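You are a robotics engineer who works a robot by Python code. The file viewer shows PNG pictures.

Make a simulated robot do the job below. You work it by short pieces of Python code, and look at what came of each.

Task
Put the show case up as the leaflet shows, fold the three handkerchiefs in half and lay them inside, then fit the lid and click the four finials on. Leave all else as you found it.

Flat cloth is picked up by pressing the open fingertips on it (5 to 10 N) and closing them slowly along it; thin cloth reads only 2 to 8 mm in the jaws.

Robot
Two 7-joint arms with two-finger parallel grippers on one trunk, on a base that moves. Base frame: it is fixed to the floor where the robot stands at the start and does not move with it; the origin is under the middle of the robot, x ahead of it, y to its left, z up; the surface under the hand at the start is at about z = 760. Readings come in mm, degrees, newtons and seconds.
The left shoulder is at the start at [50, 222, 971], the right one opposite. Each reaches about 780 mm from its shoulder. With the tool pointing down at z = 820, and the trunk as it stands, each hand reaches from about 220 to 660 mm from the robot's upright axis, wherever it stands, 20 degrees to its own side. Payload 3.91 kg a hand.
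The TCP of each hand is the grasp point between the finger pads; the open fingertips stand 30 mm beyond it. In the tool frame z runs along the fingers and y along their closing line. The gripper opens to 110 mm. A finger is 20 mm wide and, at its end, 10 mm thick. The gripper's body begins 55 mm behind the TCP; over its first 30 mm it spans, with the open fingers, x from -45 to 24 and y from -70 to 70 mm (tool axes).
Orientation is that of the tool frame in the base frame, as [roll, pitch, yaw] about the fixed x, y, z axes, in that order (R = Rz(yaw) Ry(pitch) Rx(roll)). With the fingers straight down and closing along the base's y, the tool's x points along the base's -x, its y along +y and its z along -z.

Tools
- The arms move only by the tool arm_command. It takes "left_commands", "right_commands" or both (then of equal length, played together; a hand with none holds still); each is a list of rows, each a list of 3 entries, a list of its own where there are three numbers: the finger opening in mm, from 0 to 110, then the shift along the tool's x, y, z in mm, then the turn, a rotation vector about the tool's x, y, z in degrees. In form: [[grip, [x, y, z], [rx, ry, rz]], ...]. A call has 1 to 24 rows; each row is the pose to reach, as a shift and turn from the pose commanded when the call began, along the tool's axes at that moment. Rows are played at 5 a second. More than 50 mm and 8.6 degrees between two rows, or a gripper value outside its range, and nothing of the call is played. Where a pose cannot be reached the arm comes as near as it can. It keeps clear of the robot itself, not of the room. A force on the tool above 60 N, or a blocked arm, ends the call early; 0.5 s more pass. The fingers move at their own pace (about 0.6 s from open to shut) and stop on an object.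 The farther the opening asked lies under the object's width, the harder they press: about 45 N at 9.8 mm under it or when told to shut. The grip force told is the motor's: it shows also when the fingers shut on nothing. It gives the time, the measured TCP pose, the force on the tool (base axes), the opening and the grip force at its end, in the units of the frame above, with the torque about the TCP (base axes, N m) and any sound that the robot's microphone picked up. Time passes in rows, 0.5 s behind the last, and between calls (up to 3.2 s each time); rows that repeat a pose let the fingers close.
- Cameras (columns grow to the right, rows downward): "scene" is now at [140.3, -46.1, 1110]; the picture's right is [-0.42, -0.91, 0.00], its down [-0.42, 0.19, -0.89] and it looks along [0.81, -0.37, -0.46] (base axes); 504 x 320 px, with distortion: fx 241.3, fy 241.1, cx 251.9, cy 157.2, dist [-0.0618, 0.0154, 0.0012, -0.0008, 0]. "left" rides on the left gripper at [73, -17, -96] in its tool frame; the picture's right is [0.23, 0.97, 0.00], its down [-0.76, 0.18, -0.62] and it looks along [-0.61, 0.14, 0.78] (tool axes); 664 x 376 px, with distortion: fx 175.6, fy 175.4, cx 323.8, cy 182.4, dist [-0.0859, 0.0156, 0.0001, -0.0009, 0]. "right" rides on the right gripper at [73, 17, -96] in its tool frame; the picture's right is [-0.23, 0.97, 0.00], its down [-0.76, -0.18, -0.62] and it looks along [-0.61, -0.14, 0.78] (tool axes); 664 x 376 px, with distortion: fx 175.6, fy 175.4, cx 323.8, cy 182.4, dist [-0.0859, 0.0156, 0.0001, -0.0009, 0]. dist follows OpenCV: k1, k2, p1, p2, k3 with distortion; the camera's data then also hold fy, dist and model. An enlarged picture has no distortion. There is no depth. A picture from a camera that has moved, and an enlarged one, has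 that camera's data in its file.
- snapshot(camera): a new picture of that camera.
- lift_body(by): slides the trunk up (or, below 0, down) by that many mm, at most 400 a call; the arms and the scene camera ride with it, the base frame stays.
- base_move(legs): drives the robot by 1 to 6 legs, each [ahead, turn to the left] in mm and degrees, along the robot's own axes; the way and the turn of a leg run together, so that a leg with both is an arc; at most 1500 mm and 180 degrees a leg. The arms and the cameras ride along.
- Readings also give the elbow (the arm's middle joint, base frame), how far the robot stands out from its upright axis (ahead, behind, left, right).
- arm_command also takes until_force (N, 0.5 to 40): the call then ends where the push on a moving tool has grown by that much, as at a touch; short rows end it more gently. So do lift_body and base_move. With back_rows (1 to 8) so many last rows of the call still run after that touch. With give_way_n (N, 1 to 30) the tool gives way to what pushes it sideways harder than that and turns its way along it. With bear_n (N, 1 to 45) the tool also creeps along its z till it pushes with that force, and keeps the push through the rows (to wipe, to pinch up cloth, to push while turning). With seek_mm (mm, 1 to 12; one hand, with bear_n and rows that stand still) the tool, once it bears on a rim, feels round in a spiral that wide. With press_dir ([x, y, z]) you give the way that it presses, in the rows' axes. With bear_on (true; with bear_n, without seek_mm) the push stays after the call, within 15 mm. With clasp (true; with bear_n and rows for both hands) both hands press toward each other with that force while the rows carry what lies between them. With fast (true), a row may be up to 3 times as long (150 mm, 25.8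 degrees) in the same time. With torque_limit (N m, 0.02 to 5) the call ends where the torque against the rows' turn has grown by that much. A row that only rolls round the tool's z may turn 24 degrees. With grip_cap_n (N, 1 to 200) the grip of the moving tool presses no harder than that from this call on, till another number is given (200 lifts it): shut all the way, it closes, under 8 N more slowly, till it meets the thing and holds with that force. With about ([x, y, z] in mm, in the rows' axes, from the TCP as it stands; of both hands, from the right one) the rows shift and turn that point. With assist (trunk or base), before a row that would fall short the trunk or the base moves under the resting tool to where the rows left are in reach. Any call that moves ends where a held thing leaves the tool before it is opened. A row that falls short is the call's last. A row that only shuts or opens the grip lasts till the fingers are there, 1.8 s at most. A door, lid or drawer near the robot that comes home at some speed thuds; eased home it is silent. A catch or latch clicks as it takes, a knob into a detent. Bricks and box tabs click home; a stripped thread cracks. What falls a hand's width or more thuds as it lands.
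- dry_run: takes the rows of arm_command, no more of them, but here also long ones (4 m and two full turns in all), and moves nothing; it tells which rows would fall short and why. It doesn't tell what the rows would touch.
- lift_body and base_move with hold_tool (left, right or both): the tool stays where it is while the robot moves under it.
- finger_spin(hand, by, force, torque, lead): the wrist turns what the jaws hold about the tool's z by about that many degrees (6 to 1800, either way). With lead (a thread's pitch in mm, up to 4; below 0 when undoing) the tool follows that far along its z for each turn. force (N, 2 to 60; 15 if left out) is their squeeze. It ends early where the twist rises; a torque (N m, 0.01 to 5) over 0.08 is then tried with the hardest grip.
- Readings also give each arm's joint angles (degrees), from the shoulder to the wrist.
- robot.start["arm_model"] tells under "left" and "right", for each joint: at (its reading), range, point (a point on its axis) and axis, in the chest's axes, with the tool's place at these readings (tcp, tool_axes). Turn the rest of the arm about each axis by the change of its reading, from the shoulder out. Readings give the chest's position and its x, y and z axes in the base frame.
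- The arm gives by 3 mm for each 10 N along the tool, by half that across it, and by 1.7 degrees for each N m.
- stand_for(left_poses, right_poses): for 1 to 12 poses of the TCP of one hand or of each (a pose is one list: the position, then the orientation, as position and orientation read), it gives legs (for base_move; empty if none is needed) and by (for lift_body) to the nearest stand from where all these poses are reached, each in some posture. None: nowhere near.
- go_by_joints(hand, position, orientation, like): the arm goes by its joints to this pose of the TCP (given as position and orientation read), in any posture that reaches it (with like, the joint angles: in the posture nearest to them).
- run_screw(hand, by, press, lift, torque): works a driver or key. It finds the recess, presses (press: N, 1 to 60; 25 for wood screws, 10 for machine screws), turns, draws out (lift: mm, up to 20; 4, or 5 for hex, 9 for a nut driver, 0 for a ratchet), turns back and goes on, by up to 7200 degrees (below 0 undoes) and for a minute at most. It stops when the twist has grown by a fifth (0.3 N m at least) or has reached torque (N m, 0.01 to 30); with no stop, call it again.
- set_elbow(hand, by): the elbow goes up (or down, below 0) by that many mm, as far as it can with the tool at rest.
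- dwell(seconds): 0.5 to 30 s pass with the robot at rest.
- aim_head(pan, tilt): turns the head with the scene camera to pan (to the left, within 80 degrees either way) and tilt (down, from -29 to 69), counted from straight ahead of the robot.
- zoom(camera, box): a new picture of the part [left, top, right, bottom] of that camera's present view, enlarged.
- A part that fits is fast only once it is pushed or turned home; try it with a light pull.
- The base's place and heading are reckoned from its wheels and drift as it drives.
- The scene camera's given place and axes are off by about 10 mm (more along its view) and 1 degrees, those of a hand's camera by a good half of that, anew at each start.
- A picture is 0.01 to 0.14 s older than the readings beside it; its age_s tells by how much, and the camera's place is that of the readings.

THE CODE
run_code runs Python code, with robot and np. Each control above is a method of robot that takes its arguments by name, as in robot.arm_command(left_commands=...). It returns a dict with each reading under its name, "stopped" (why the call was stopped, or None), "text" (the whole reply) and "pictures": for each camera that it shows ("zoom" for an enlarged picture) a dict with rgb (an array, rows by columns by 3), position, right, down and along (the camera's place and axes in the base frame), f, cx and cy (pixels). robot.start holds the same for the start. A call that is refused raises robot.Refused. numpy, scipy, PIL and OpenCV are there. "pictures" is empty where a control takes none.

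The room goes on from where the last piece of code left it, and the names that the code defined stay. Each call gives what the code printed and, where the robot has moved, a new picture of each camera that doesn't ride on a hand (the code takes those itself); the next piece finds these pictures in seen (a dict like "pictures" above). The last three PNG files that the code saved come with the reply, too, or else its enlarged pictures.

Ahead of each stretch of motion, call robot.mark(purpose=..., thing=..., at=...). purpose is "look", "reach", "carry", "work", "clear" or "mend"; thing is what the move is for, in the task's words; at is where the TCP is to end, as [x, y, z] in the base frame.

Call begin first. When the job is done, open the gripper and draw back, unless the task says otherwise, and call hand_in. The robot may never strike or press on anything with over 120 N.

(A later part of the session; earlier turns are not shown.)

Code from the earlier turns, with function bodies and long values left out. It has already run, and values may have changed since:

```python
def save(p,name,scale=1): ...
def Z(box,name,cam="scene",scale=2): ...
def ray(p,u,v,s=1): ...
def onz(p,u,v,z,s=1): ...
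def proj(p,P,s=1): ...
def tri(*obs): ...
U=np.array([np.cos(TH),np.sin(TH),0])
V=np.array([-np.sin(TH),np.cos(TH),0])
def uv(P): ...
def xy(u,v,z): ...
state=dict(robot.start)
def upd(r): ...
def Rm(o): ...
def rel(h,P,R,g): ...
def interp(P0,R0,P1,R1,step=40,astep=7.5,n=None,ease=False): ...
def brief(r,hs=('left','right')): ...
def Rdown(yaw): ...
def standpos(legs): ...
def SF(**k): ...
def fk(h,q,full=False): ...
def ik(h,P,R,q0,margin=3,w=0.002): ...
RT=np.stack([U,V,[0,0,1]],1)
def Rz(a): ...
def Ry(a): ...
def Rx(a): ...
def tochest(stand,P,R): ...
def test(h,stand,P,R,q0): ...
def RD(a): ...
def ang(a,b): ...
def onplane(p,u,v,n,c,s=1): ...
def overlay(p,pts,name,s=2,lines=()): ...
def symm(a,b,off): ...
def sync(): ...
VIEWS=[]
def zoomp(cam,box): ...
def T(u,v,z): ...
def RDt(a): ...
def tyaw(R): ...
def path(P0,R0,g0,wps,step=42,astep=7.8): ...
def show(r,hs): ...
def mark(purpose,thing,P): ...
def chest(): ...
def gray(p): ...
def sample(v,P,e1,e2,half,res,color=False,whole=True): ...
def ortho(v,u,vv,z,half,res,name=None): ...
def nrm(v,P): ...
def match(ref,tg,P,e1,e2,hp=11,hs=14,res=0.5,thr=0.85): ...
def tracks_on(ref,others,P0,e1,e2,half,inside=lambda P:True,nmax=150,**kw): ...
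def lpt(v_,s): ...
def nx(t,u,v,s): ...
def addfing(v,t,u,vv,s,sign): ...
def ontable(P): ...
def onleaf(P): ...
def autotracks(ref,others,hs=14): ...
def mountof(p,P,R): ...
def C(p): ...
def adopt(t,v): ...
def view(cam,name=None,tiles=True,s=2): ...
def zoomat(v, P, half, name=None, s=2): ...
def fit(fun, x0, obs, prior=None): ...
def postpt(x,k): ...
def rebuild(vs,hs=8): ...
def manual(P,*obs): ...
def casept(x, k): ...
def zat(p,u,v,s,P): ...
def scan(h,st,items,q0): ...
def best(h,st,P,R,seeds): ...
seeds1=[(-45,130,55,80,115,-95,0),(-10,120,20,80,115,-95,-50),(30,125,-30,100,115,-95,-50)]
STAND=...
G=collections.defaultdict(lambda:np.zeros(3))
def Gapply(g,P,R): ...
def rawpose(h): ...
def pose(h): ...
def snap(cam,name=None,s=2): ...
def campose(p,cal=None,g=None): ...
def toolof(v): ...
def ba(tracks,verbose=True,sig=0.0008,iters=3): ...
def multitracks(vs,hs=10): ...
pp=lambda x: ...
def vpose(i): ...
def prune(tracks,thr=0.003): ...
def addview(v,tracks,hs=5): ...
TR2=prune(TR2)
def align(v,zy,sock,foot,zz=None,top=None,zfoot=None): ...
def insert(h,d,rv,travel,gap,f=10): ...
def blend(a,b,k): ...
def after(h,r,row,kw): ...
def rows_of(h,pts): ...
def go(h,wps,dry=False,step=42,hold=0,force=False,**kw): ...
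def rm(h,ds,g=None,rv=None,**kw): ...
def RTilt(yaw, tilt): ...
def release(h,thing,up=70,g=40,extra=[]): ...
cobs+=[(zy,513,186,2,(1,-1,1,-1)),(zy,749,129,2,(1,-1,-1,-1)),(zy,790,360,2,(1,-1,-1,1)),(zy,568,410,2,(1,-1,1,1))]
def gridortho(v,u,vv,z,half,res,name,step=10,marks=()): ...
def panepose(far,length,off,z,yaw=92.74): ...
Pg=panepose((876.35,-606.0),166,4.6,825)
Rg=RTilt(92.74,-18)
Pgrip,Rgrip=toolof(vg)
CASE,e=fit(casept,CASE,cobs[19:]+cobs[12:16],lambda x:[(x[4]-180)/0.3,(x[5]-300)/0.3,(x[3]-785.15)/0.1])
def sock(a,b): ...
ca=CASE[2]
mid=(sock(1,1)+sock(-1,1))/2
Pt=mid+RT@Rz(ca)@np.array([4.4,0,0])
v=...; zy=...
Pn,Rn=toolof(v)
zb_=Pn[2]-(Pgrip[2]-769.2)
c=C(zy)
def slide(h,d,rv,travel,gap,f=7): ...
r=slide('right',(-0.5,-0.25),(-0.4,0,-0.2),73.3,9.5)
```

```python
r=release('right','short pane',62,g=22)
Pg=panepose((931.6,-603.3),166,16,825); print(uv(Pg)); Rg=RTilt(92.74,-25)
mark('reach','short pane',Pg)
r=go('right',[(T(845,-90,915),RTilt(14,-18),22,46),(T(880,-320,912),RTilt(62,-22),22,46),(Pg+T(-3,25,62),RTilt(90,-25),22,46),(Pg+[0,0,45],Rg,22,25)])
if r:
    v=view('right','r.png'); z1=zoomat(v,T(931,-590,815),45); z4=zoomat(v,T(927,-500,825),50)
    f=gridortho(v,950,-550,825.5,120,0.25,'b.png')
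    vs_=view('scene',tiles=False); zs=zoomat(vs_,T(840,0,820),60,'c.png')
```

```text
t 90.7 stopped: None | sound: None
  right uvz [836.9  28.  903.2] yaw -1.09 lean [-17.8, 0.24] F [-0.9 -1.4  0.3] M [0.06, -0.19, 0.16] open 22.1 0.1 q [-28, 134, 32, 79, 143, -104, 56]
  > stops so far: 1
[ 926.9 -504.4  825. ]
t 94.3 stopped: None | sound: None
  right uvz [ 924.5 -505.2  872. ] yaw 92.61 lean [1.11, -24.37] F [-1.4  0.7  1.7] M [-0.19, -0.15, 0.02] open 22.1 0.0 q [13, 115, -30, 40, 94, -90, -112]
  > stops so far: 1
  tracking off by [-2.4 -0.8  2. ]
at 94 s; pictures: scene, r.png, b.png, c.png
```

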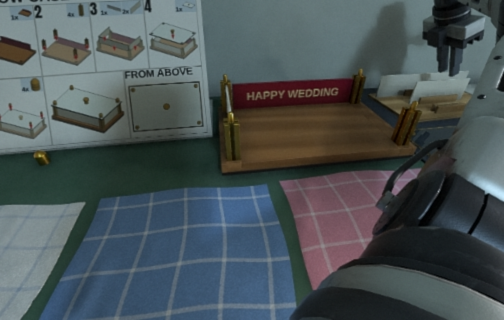

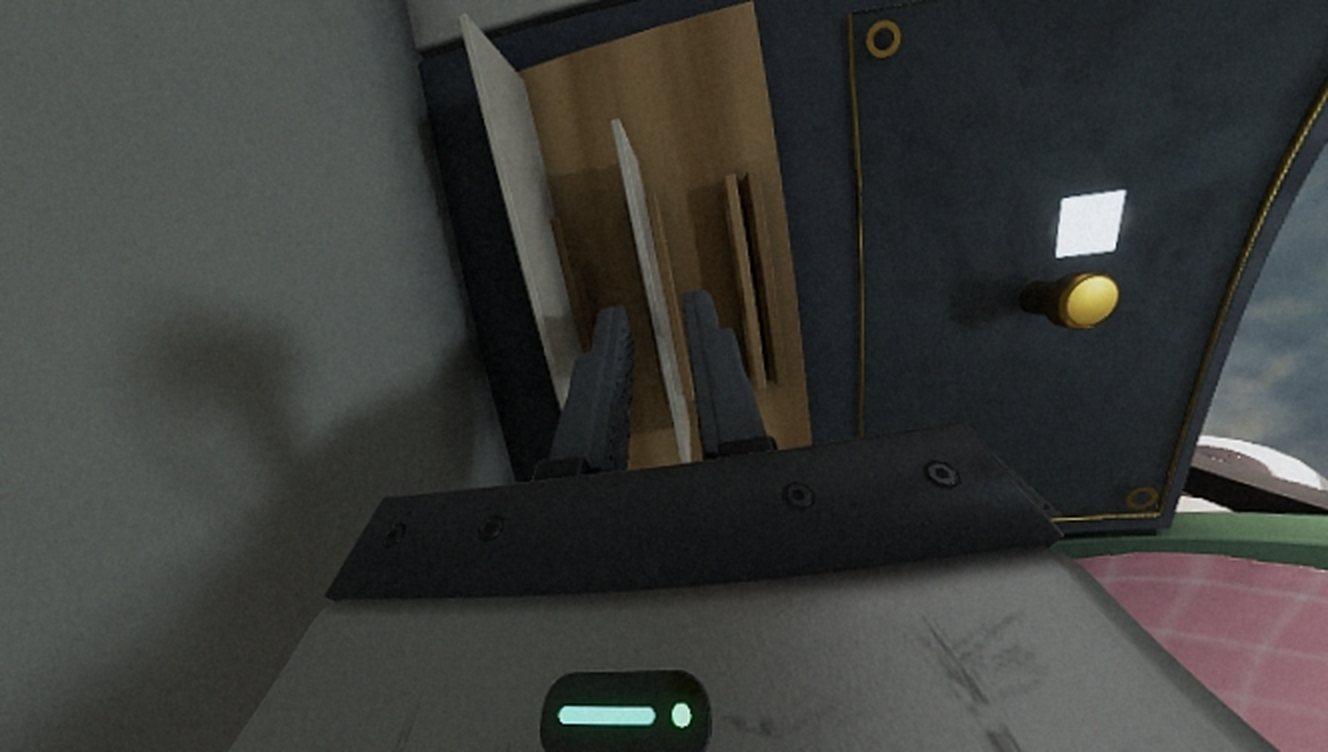

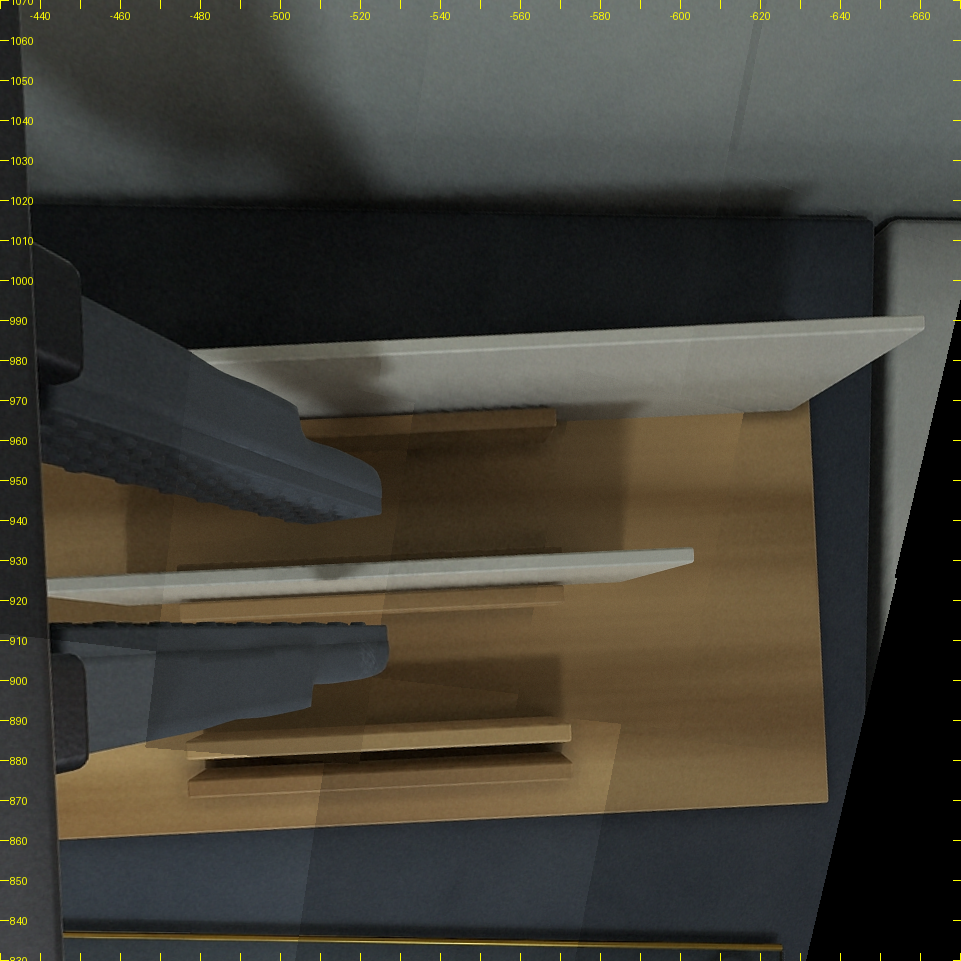

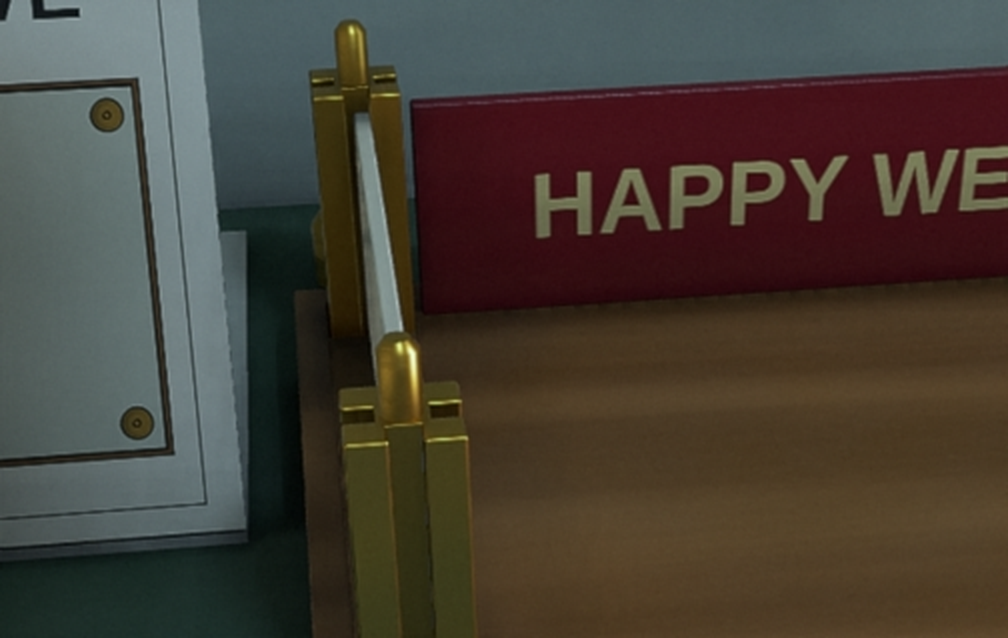

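```python
Pg=panepose((931.2,-603.3),166,16,825)
r=go('right',[(Pg+[0,0,24],Rg,22),(Pg,Rg,20,14)])
r=go('right',[(Pg,Rg,0)],hold=1)
vg=view('right',tiles=False); Pgrip,Rgrip=toolof(vg); print(uv(Pgrip),tyaw(Rgrip))
off=np.dot(Pgrip-panepose((931.2,-603.3),166,0,825),RT@Rz(92.74)@[1,0,0]); print('off',off)
mid=(sock(1,-1)+sock(-1,-1))/2
Pt=mid+RT@Rz(ca)@np.array([off,0,0]); Pt[2]=913; print(uv(Pt))
mark('carry','short pane',[Pt[0],Pt[1],841])
if 2<state['right_opening']<5:
  r=go('right',[(Pg+[0,0,12],Rg,0),(Pg+[0,0,34],Rg,0),(T(912,-478,900),RTilt(89,-25),0,46),(T(880,-410,930),RTilt(62,-25),0),(T(850,-300,932),RTilt(10,-25),0),(Pt+[0,0,17],RTilt(ca,-25),0),(Pt,RTilt(ca,-25),0,10)])
  if r:
    v=view('right','r.png'); zy=zoomat(v,T(746,-270,852),45,'b.png')
    vs_=view('scene',tiles=False); zs=zoomat(vs_,T(830,-272,860),50,'c.png')
```

```text
t 95.5 stopped: None | sound: None
  right uvz [ 926.9 -503.9  824.6] yaw 92.51 lean [1.15, -23.91] F [-0.8 -0.2  2.5] M [0.16, -0.18, 0.04] open 19.0 0.1 q [22, 113, -40, 47, 92, -86, -107]
  > stops so far: 1
t 96.2 stopped: None | sound: None
  right uvz [ 926.8 -504.4  825.2] yaw 92.61 lean [1.11, -24.37] F [-1.6 -1.4  1. ] M [0.28, -0.38, 0.2] open 3.1 44.9 q [22, 113, -40, 47, 92, -86, -107]
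  > stops so far: 1
[ 926.7 -504.6  824.5] 92.58827450229927
off 15.825712465019228
[ 844.3 -271.8  913. ]
t 100.4 stopped: None | sound: None
  right uvz [ 843.7 -271.7  912.4] yaw -1.09 lean [-24.02, 0.66] F [-1.2 -0.5  2. ] M [-0.07, -0.23, 0.22] open 3.1 45.1 q [2, 136, -32, 66, 144, -113, 2]
  > stops so far: 1
at 100 s; pictures: scene, r.png, b.png, c.png
```

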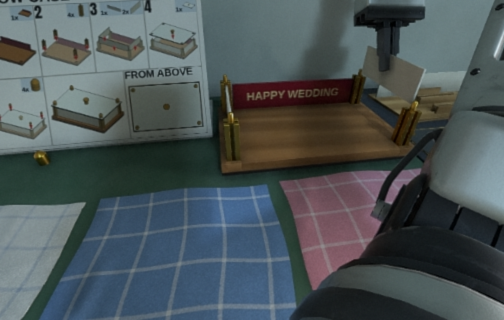

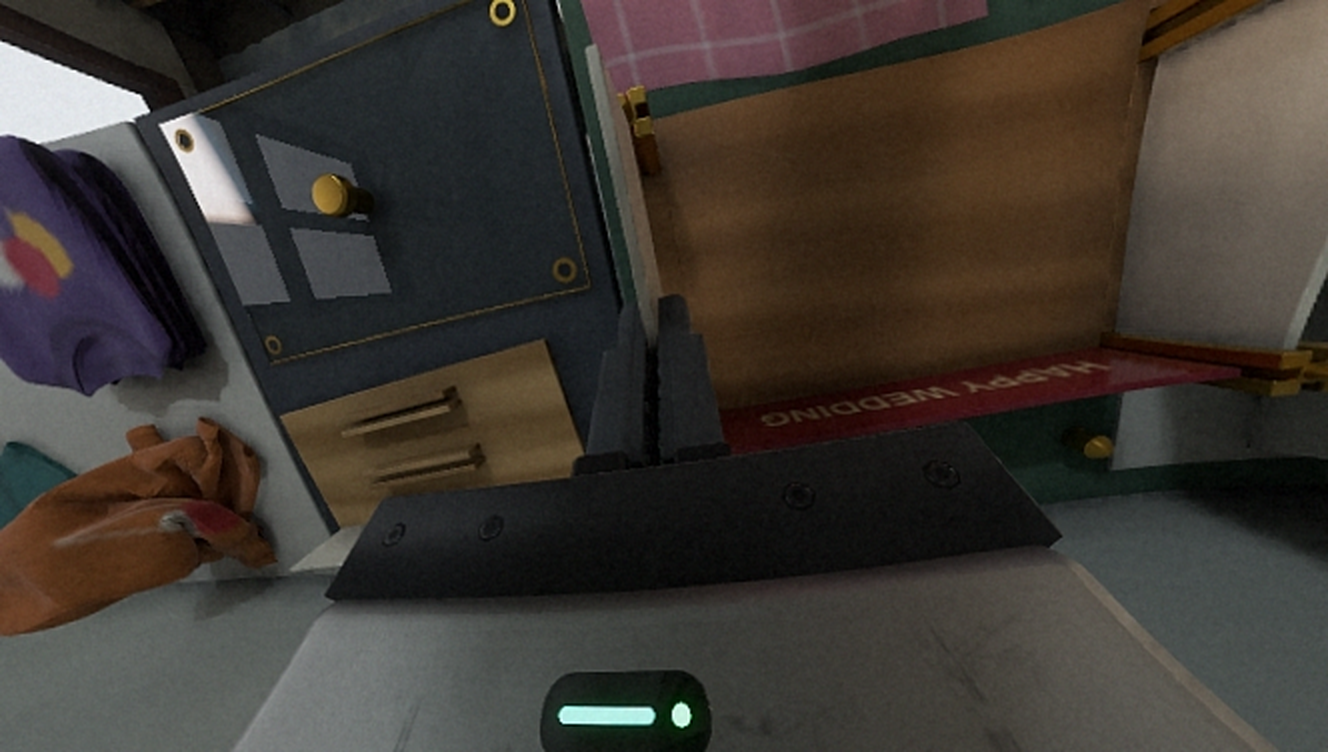

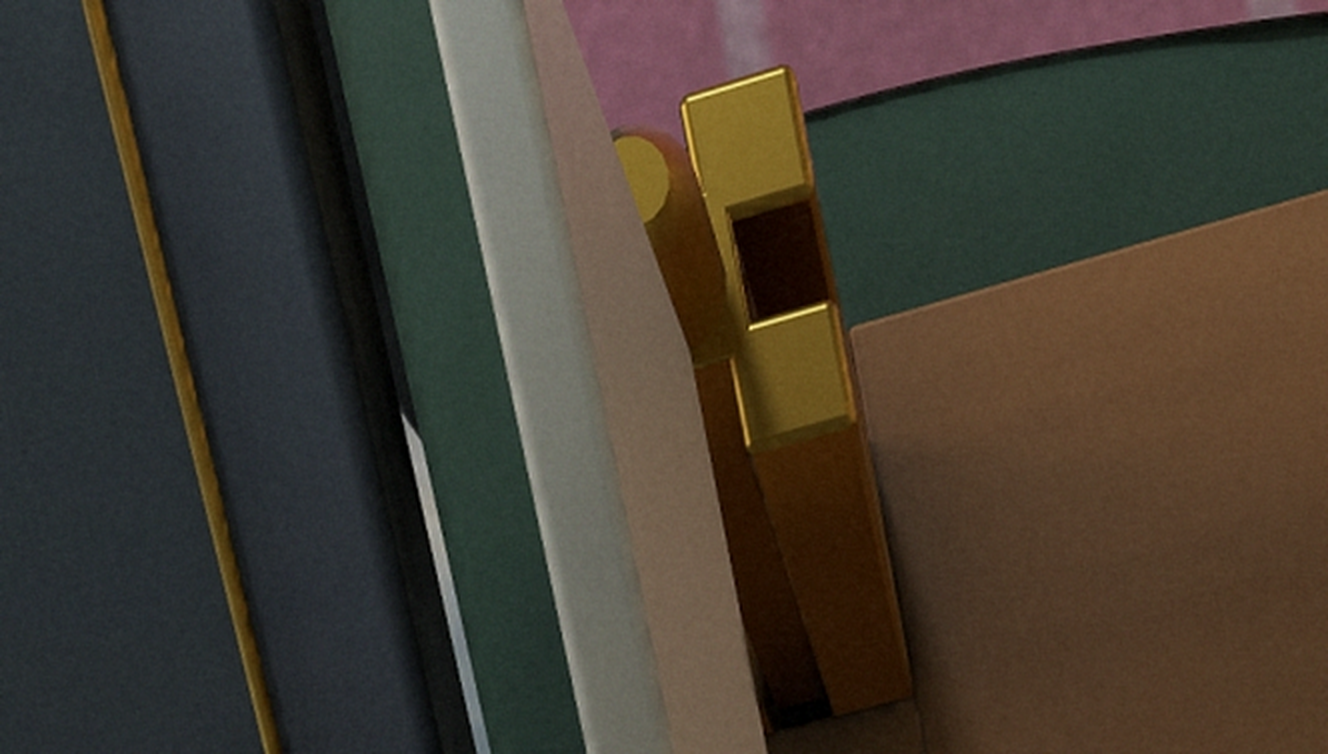

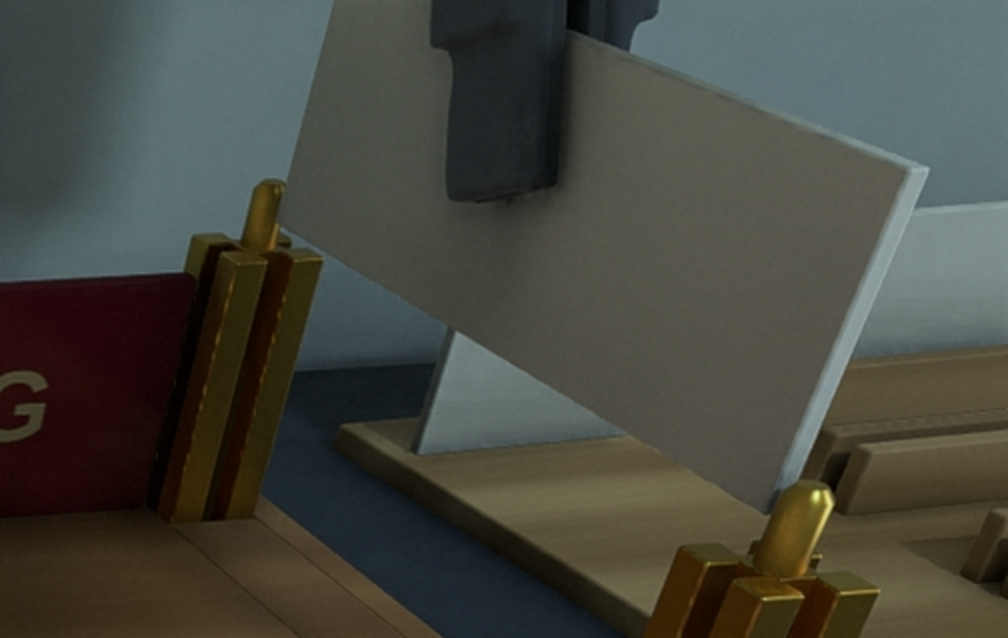

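```python
vLid=v
Pn,Rn=toolof(v); zb_=Pn[2]-(Pgrip[2]-769.2); print('tool',uv(Pn),tyaw(Rn),'pane bottom',zb_)
c=C(zy)
for n,(a,b,z) in dict(pane_corner=(690,348,zb_),pane_edge=(768,754,zb_),slot_bottom=(731,357,849),slot_mouth=(749,452,849),post_outer=(857,423,849),post_outer2=(792,63,849)).items(): print(n,np.round(uv(onz(c,a,b,z,2)),2).tolist())
c=C(zs)
for n,(a,b,z) in dict(pane_far=(281,226,zb_),pane_near=(768,513,zb_),slotL=(268,260,849),slotR=(298,258,849)).items(): print(n,np.round(uv(onz(c,a,b,z,2)),2).tolist(), uv(onplane(c,a,b,V,-271.2 if 'near' not in n else -267.7,2)))
addview(v,TR2)
```

```text
tool [ 844.  -272.   911.8] -1.1063641675504243 pane bottom 856.4168560121266
pane_corner [745.61, -267.63, 856.42]
pane_edge [770.53, -268.17, 856.42]
slot_bottom [743.86, -265.46, 849.0]
slot_mouth [749.77, -265.58, 849.0]
post_outer [750.0, -257.91, 849.0]
post_outer2 [728.33, -257.5, 849.0]
pane_far [910.0, -272.49, 856.42] [ 908.  -271.2  857.1]
pane_near [744.95, -268.98, 856.42] [ 743.6 -267.7  857.1]
slotL [909.17, -270.9, 849.0] [ 909.6 -271.2  848.8]
slotR [909.27, -278.42, 849.0] [ 898.5 -271.2  852.7]
matched 4
at 100 s; pictures: none, as the robot has not moved
```

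```python
r=slide('right',(0.1,0.35),(0,0,-0.15),71.0,7.4)
print('expected',Pgrip[2]+0.6+785.15-769.2)
```

```text
t 104.2 stopped: None | sound: None
  right uvz [ 844.  -271.3  841.7] yaw -1.09 lean [-24.21, 0.46] F [ 0.1 -2.6  8.3] M [0.39, 0.29, 0.19] open 3.1 45.1 q [4, 132, -37, 76, 141, -102, 5]
  > stops so far: 1
expected 841.0896303343925
at 104 s; pictures: scene
```

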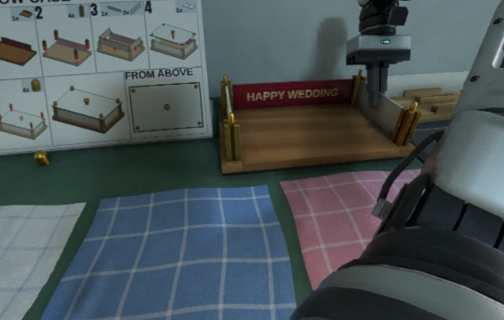

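```python
def curstand():
    c,Q=chest(); c,Q=Gapply(G[STAND],c,Q); p=uv(c); return (p[0],p[1],np.degrees(np.arctan2(Q[1,0],Q[0,0]))+20.3,p[2])
st=curstand(); print(st)
def bm(P,R,h='right',seeds=None):
    b=best(h,st,uv(P),RT.T@R,seeds or seeds1); return None if b is None else (round(b[0]),np.round(b[1]).astype(int).tolist())
midF=(sock(-1,1)+sock(-1,-1))/2
for tilt in (-10,-15,-20,-25,-30):
    for off in (50,70,90):
        Pg=panepose((989.5,-660.9),286,off,825)
        print(tilt,off,'lift',bm(Pg+[0,0,28],RTilt(92.7,tilt)),'hover',bm(T(742,-120+off,915),RTilt(88.9,tilt)))
```

```text
(np.float64(310.2273155206218), np.float64(36.35618443099798), np.float64(39.52423470908004), np.float64(871.8))
-10 50 lift None hover (13, [14, 132, 10, 115, 134, -102, -25])
-10 70 lift None hover (13, [8, 131, 16, 114, 134, -102, -21])
-10 90 lift None hover (13, [2, 132, 22, 113, 134, -102, -18])
-15 50 lift None hover (12, [10, 135, 12, 115, 133, -103, -25])
-15 70 lift None hover (10, [4, 133, 19, 114, 133, -105, -21])
-15 90 lift (20, [-26, 117, -13, 22, 123, -92, -116]) hover (11, [-1, 135, 23, 112, 134, -104, -18])
-20 50 lift None hover (9, [6, 136, 15, 115, 132, -106, -23])
-20 70 lift (19, [-28, 116, -11, 21, 117, -90, -116]) hover (9, [2, 137, 19, 113, 133, -106, -21])
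-20 90 lift (27, [-17, 118, -17, 33, 115, -88, -109]) hover (9, [-4, 137, 25, 111, 134, -106, -18])
-25 50 lift (17, [-29, 115, -8, 19, 111, -87, -117]) hover (7, [3, 138, 16, 114, 131, -108, -23])
-25 70 lift (28, [-17, 116, -16, 32, 108, -87, -109]) hover (6, [-2, 138, 21, 113, 132, -109, -20])
-25 90 lift (28, [-12, 118, -18, 40, 107, -87, -104]) hover (6, [-7, 139, 26, 111, 133, -109, -17])
-30 50 lift (30, [-18, 115, -14, 32, 102, -84, -109]) hover (5, [0, 140, 17, 114, 131, -110, -23])
-30 70 lift (30, [-12, 116, -17, 40, 100, -85, -103]) hover (5, [-4, 141, 21, 112, 132, -110, -20])
-30 90 lift (29, [-9, 118, -19, 46, 100, -86, -99]) hover (5, [-9, 142, 26, 110, 133, -110, -18])
at 104 s; pictures: none, as the robot has not moved
```

```python
r=release('right','short pane',62,g=22)
Pg=panepose((989.5,-660.9),286,68,825); print(uv(Pg)); Rg=RTilt(92.74,-24)
mark('reach','long pane',Pg)
r=go('right',[(T(880,-330,905),RTilt(40,-24),22,46),(Pg+T(-22,22,58),RTilt(86,-24),22,46),(Pg+T(-1,3,40),Rg,22,25)])
if r:
    v=view('right','r.png'); z1=zoomat(v,T(985,-560,815),60); z4=zoomat(v,T(980,-450,825),50)
    f=gridortho(v,960,-500,825.5,125,0.25,'b.png')
    vs_=view('scene',tiles=False); zs=zoomat(vs_,T(830,-272,820),50,'c.png')
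```

```text
t 105.9 stopped: None | sound: None
  right uvz [ 844.  -271.7  903.5] yaw -1.09 lean [-24.21, 0.56] F [-0.1 -2.3  1.9] M [0.23, -0.04, -0.08] open 22.1 0.2 q [2, 135, -33, 68, 143, -112, 2]
  > stops so far: 1
[ 979.4 -450.1  825. ]
t 109.1 stopped: None | sound: None
  right uvz [ 978.7 -447.4  865.5] yaw 92.51 lean [0.92, -23.29] F [-1.6 -1.2  2.1] M [0.16, -0.02, 0.19] open 22.1 0.1 q [-21, 117, -12, 27, 109, -89, -112]
  > stops so far: 1
at 109 s; pictures: scene, r.png, b.png, c.png
```

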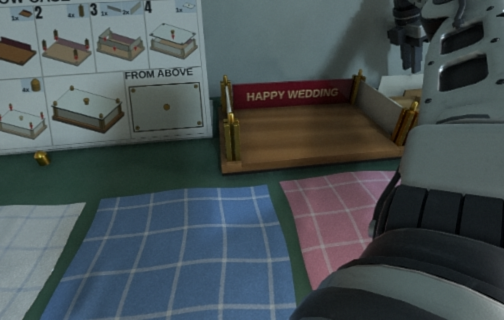

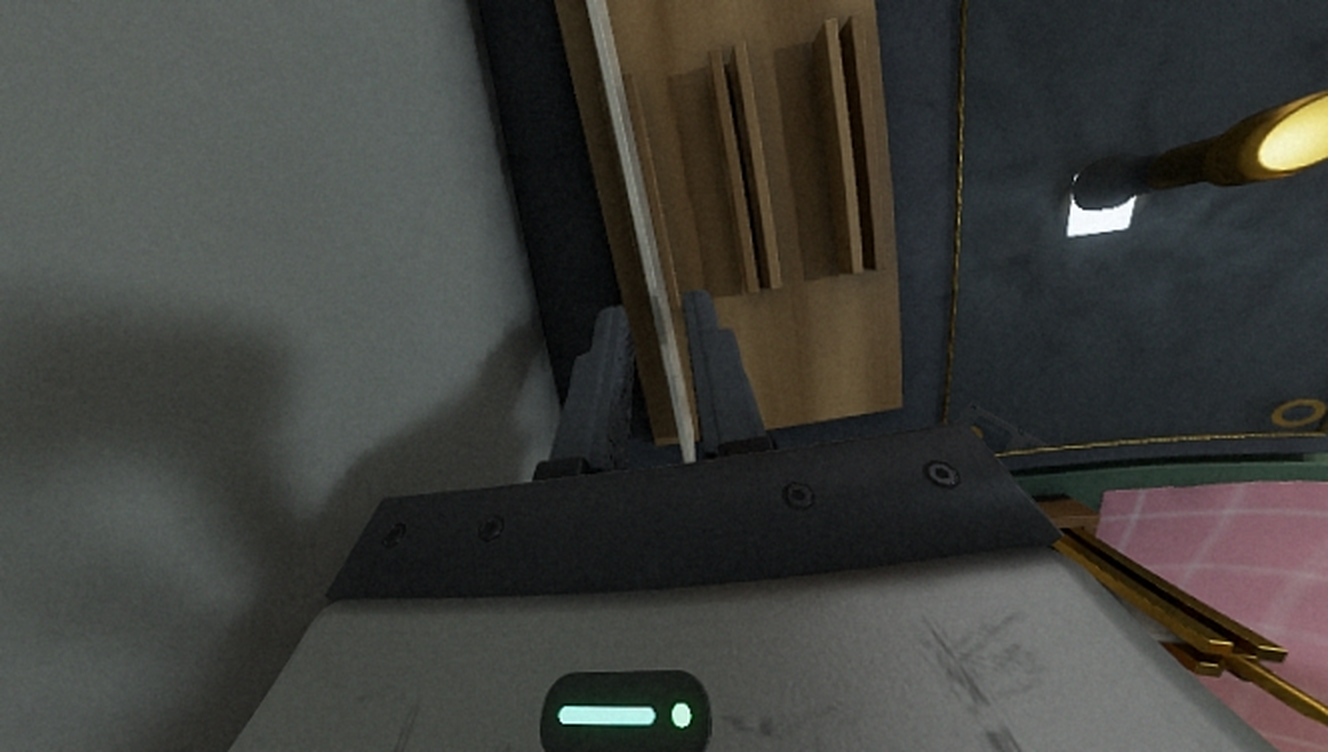

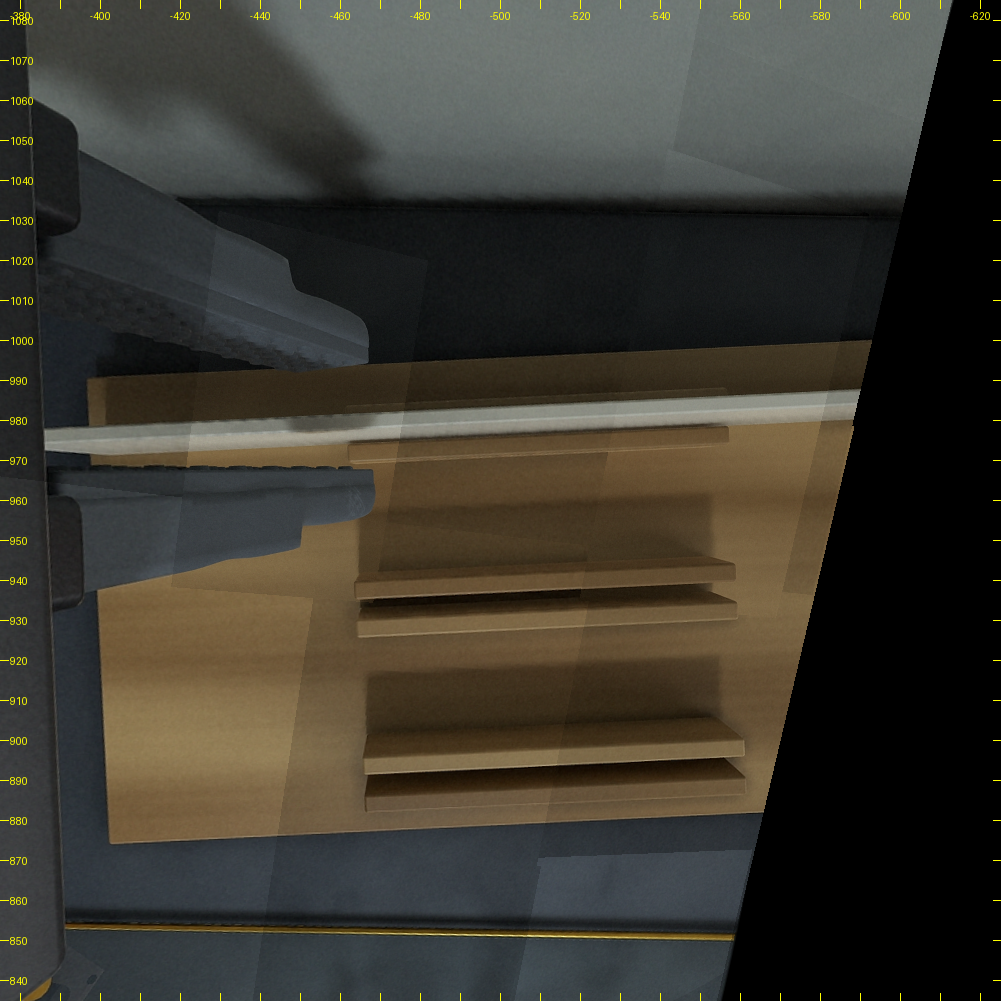

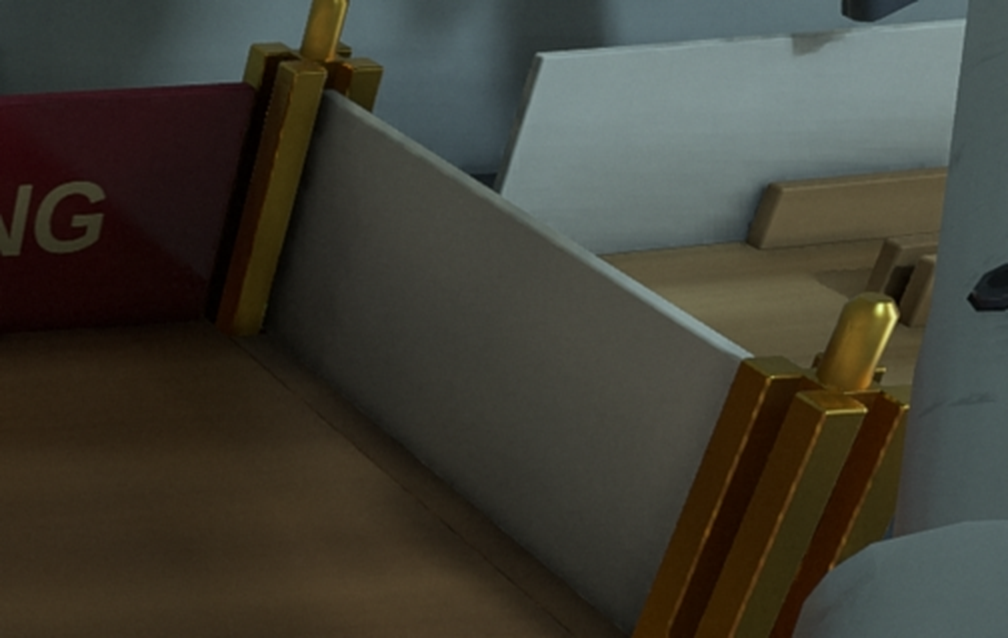

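```python
Pg=panepose((989.2,-660.9),286,68,825)
r=go('right',[(Pg+[0,0,22],Rg,22),(Pg,Rg,20,14)])
r=go('right',[(Pg,Rg,0)],hold=1)
vg=view('right',tiles=False); Pgrip,Rgrip=toolof(vg); print(uv(Pgrip),tyaw(Rgrip))
off=np.dot(Pgrip-panepose((989.2,-660.9),286,0,825),RT@Rz(92.74)@[1,0,0]); print('off',off)
Pt=midF+RT@Rz(ca+90)@np.array([off,0,0])+T(0.1,0.3,0); Pt[2]=915; print(uv(Pt))
mark('carry','long pane',[Pt[0],Pt[1],841])
if 2<state['right_opening']<5:
  r=go('right',[(Pg+[0,0,10],Rg,0),(Pg+[0,0,29],Rg,0),(Pg+T(-10,8,45),Rg,0),(T(942,-420,902),RTilt(92,-24),0),(T(890,-365,930),RTilt(91,-24),0),(T(790,-150,932),RTilt(89.5,-24),0),(Pt+[0,0,14],RTilt(ca+90,-24),0,36),(Pt,RTilt(ca+90,-24),0,8)])
  if r:
    v=view('right','r.png')
    vs_=view('scene',tiles=False); zs=zoomat(vs_,T(742,22,855),30,'b.png'); zs2=zoomat(vs_,T(738,-262,855),30,'c.png')
```

```text
t 110.2 stopped: None | sound: None
  right uvz [ 979.3 -449.6  825.1] yaw 92.81 lean [1.55, -23.35] F [-1.9 -1.   2.4] M [0.22, -0.2, 0.14] open 19.0 0.1 q [-12, 114, -17, 37, 105, -84, -106]
  > stops so far: 1
t 110.7 stopped: None | sound: None
  right uvz [ 979.2 -450.7  825. ] yaw 92.81 lean [1.55, -23.35] F [-1.9 -0.8  1.3] M [0.05, -0.26, 0.07] open 3.4 44.9 q [-12, 114, -17, 37, 105, -84, -106]
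  > stops so far: 1
[ 979.  -450.8  824.4] 92.79351166071446
off 67.29779590202452
[742.7 -52.2 915. ]
t 114.9 stopped: None | sound: None
  right uvz [743.  -51.5 914.9] yaw 88.81 lean [-0.69, -23.48] F [-2.1 -1.1  1.1] M [0.23, -0.34, 0.38] open 3.4 45.0 q [0, 140, 19, 112, 133, -107, -22]
  > stops so far: 1
at 115 s; pictures: scene, r.png, b.png, c.png
```

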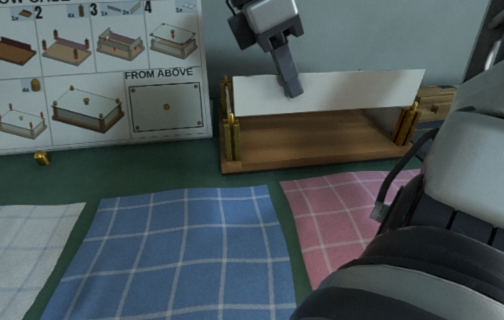

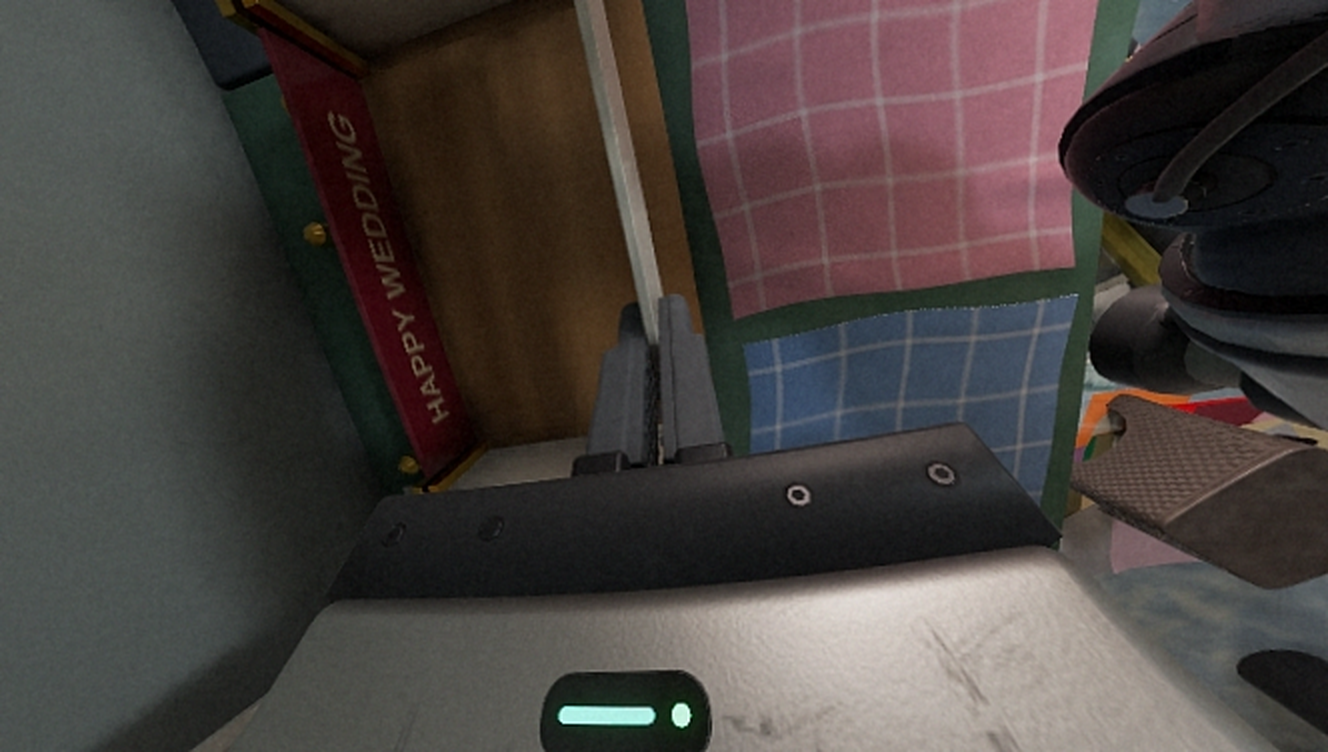

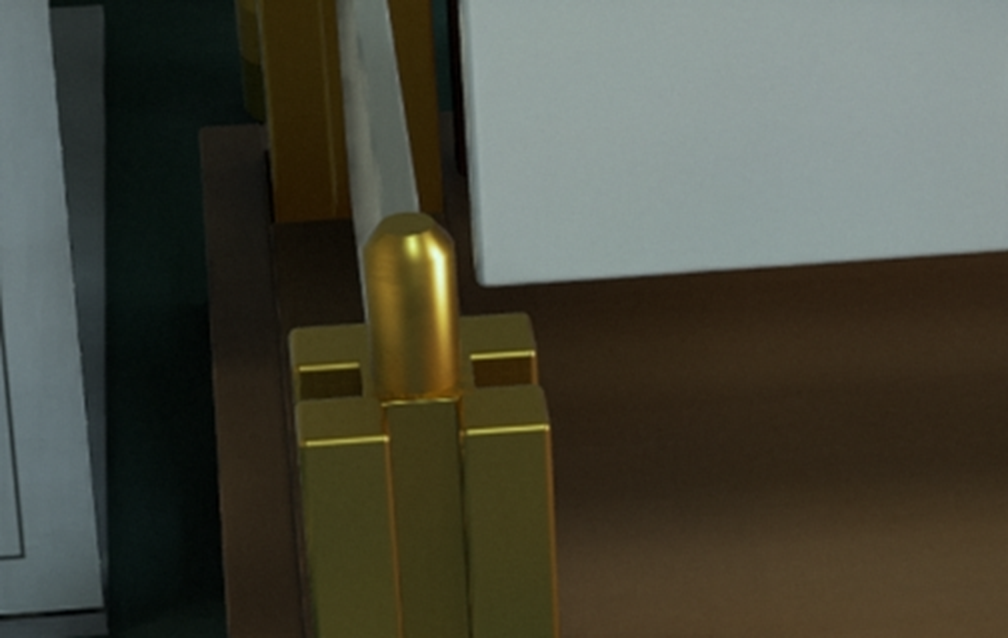

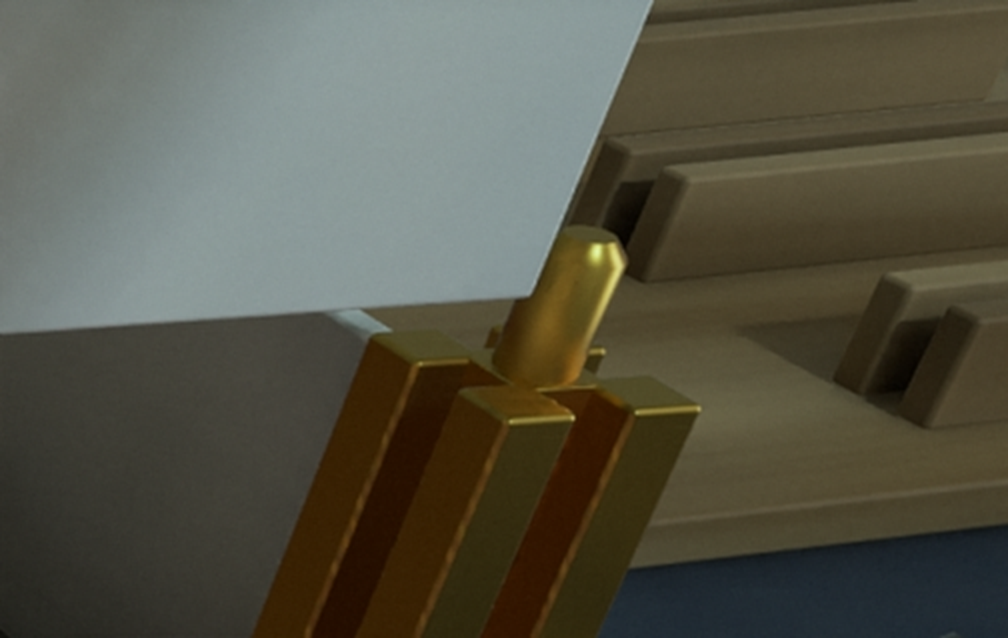

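```python
Pn,Rn=toolof(v); zb_=Pn[2]-(Pgrip[2]-769.2); print('tool',uv(Pn),tyaw(Rn),'pane bottom',zb_)
n=Rn[:,1]*np.sign(Rn[:,1]@U)
for p,name,a,b in((zs,'paneL',478,286),(zs2,'paneR',531,297)): print(name,np.round(uv(onplane(C(p),a,b,n,n@Pn-1.8,2)),2).tolist())
for p,name,a,b in((zs,'L back in',472,356),(zs,'L back out',535,352),(zs,'L front out',540,385),(zs2,'R back out',408,366),(zs2,'R back in',468,361),(zs2,'R front out',461,389)): print(name,np.round(uv(onz(C(p),a,b,849,2)),2).tolist())
za_=zoomat(v,T(740,-150,880),80,'a.png')
f1=gridortho(v,740,-130,zb_+56.3,70,0.2,'b.png'); f2=gridortho(v,740,-150,785.15,100,0.25,'c.png')
```

```text
tool [742.9 -51.7 914.3] 88.82199360384813 pane bottom 859.1077415487734
paneL [742.6, 24.15, 858.23]
paneR [736.31, -263.03, 858.52]
L back in [747.38, 24.69, 849.0]
L back out [747.18, 19.03, 849.0]
L front out [740.84, 19.28, 849.0]
R back out [741.62, -257.07, 849.0]
R back in [741.65, -264.01, 849.0]
R front out [735.66, -258.67, 849.0]
at 115 s; pictures: a.png, b.png, c.png
```

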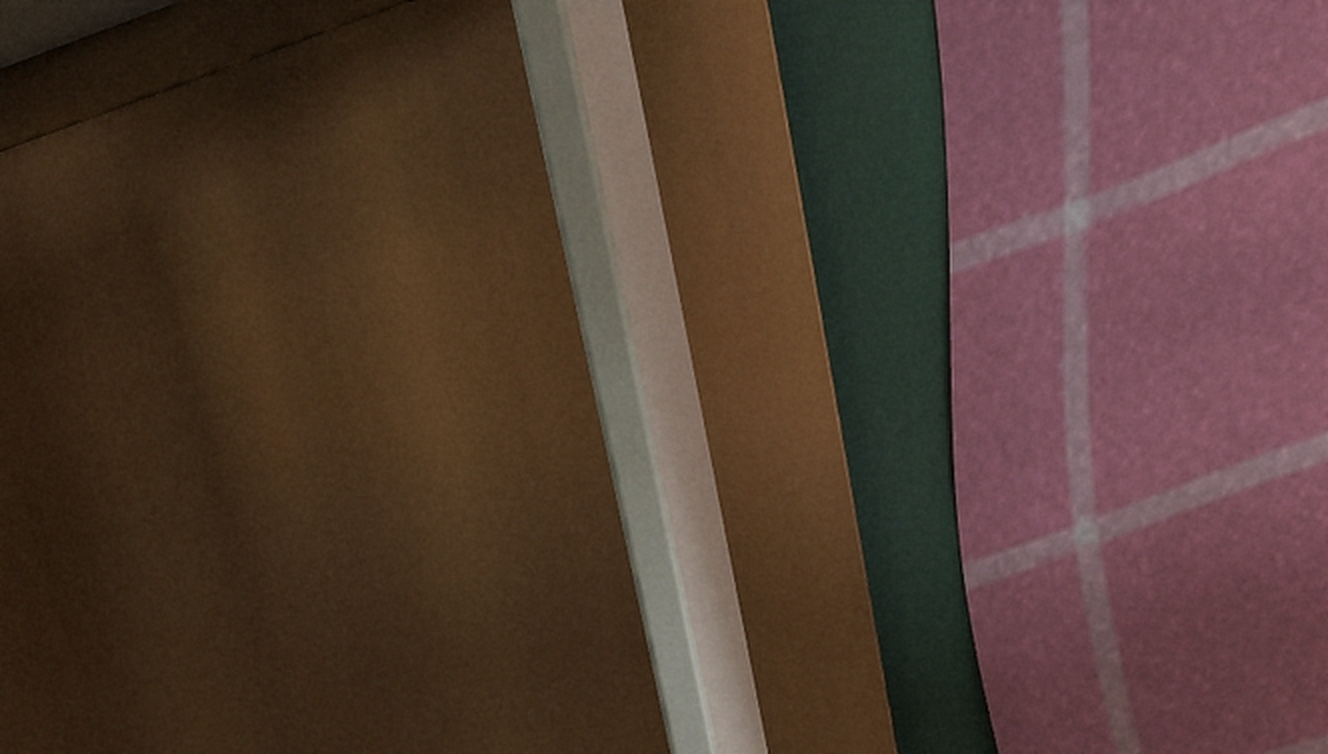

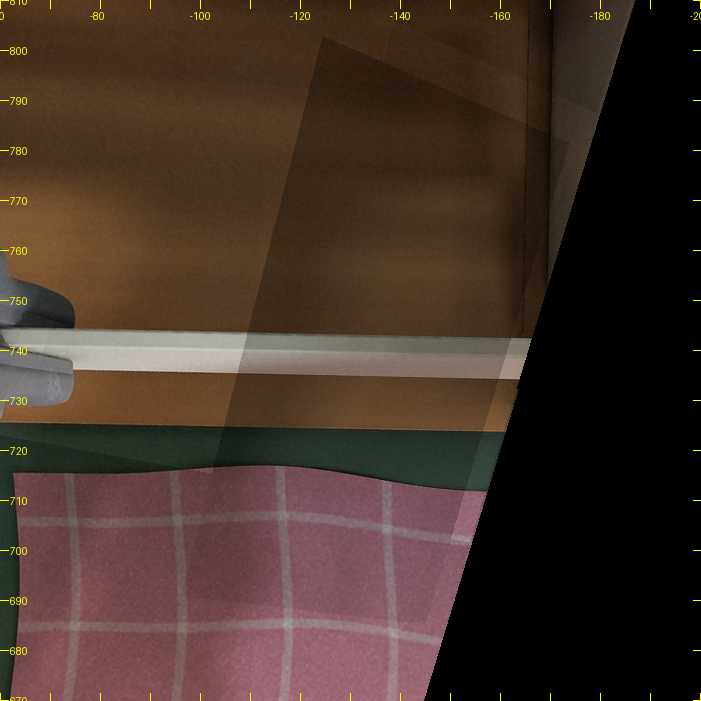

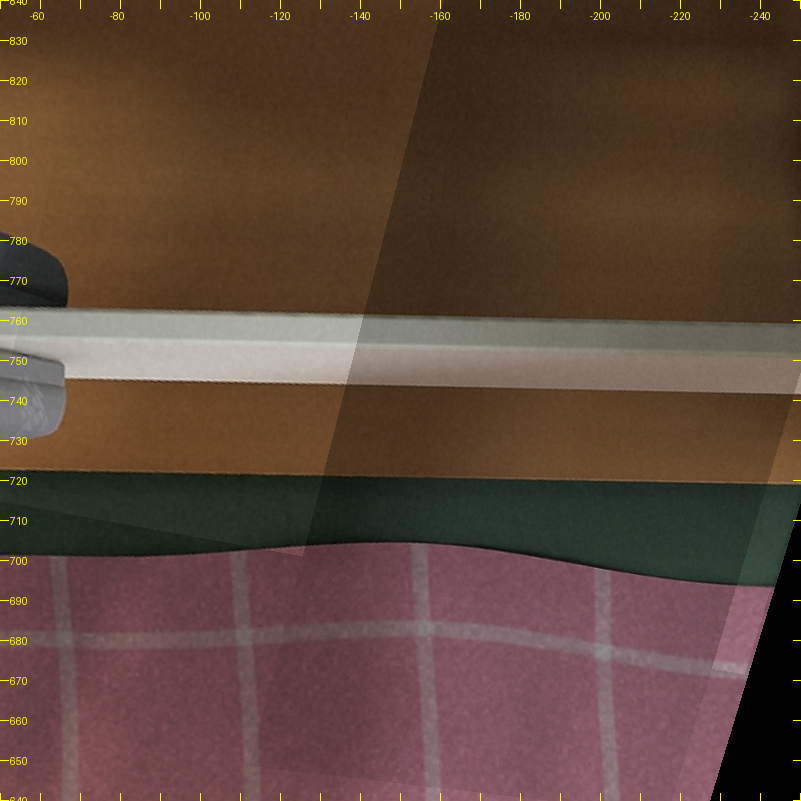

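```python
r=slide('right',(-0.05,0.0),(0,0,0.15),73.4,9.4)
print('expected',Pgrip[2]+0.6+785.15-769.2)
vs_=view('scene',tiles=False); zs=zoomat(vs_,T(742,-120,815),120,'b.png')
```

```text
t 119.3 stopped: stopped in row 18 (right hand): the force on the tool changed by as much as was asked; the commanded pose now lies on the row's line, as far along as the tool got | sound: None
  right uvz [742.9 -51.2 842. ] yaw 88.91 lean [-0.55, -23.39] F [ 0.3 -0.2  1.4] M [0.09, -0.05, 0.05] open 3.4 44.8 q [-5, 136, 15, 122, 127, -96, -15]
  > stops so far: 1
  > stopped in row 18 (right hand): the force on the tool changed by as much as was asked; the commanded pose now lies on the row's line, as far along as the tool got
expected 840.9113209901952
at 119 s; pictures: scene, b.png
```

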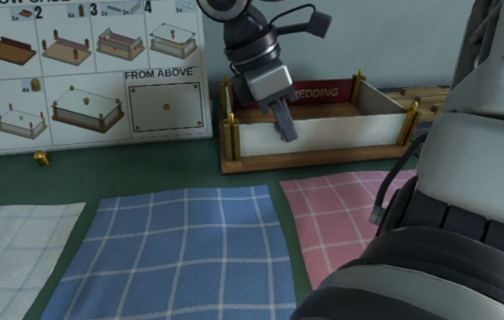

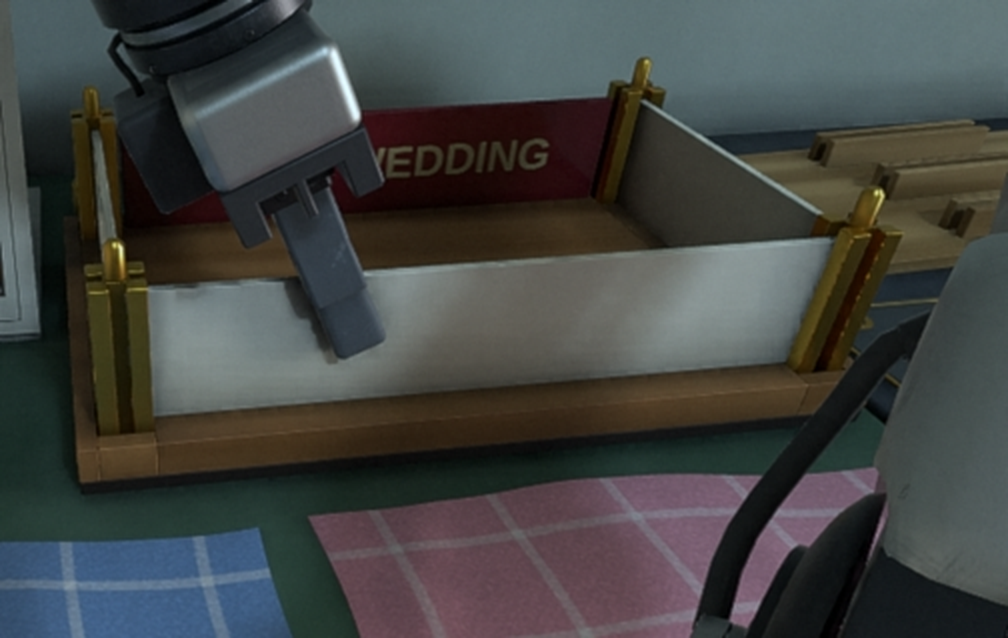

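```python
r=release('right','long pane',62,g=30)
v=view('right','r.png'); vs_=view('scene')
def bestortho(views,u,vv,z,half,res):
    return [ortho(x,u,vv,z,half,res) for x in views]
f=gridortho(v,583,-40,762,240,0.6,'a.png',step=20)
f=gridortho(VIEWS[9],583,290,762,240,0.6,'b.png',step=20)
f=gridortho(vs_,583,180,762,330,0.8,'c.png',step=20)
```

```text
t 120.8 stopped: None | sound: None
  right uvz [742.9 -52.2 903.1] yaw 88.91 lean [-0.64, -23.3] F [-1.3 -0.7  1. ] M [-0.07, -0.24, 0.1] open 30.4 0.0 q [-1, 138, 18, 114, 132, -106, -20]
  > stops so far: 1
at 121 s; pictures: scene, a.png, b.png, c.png
```

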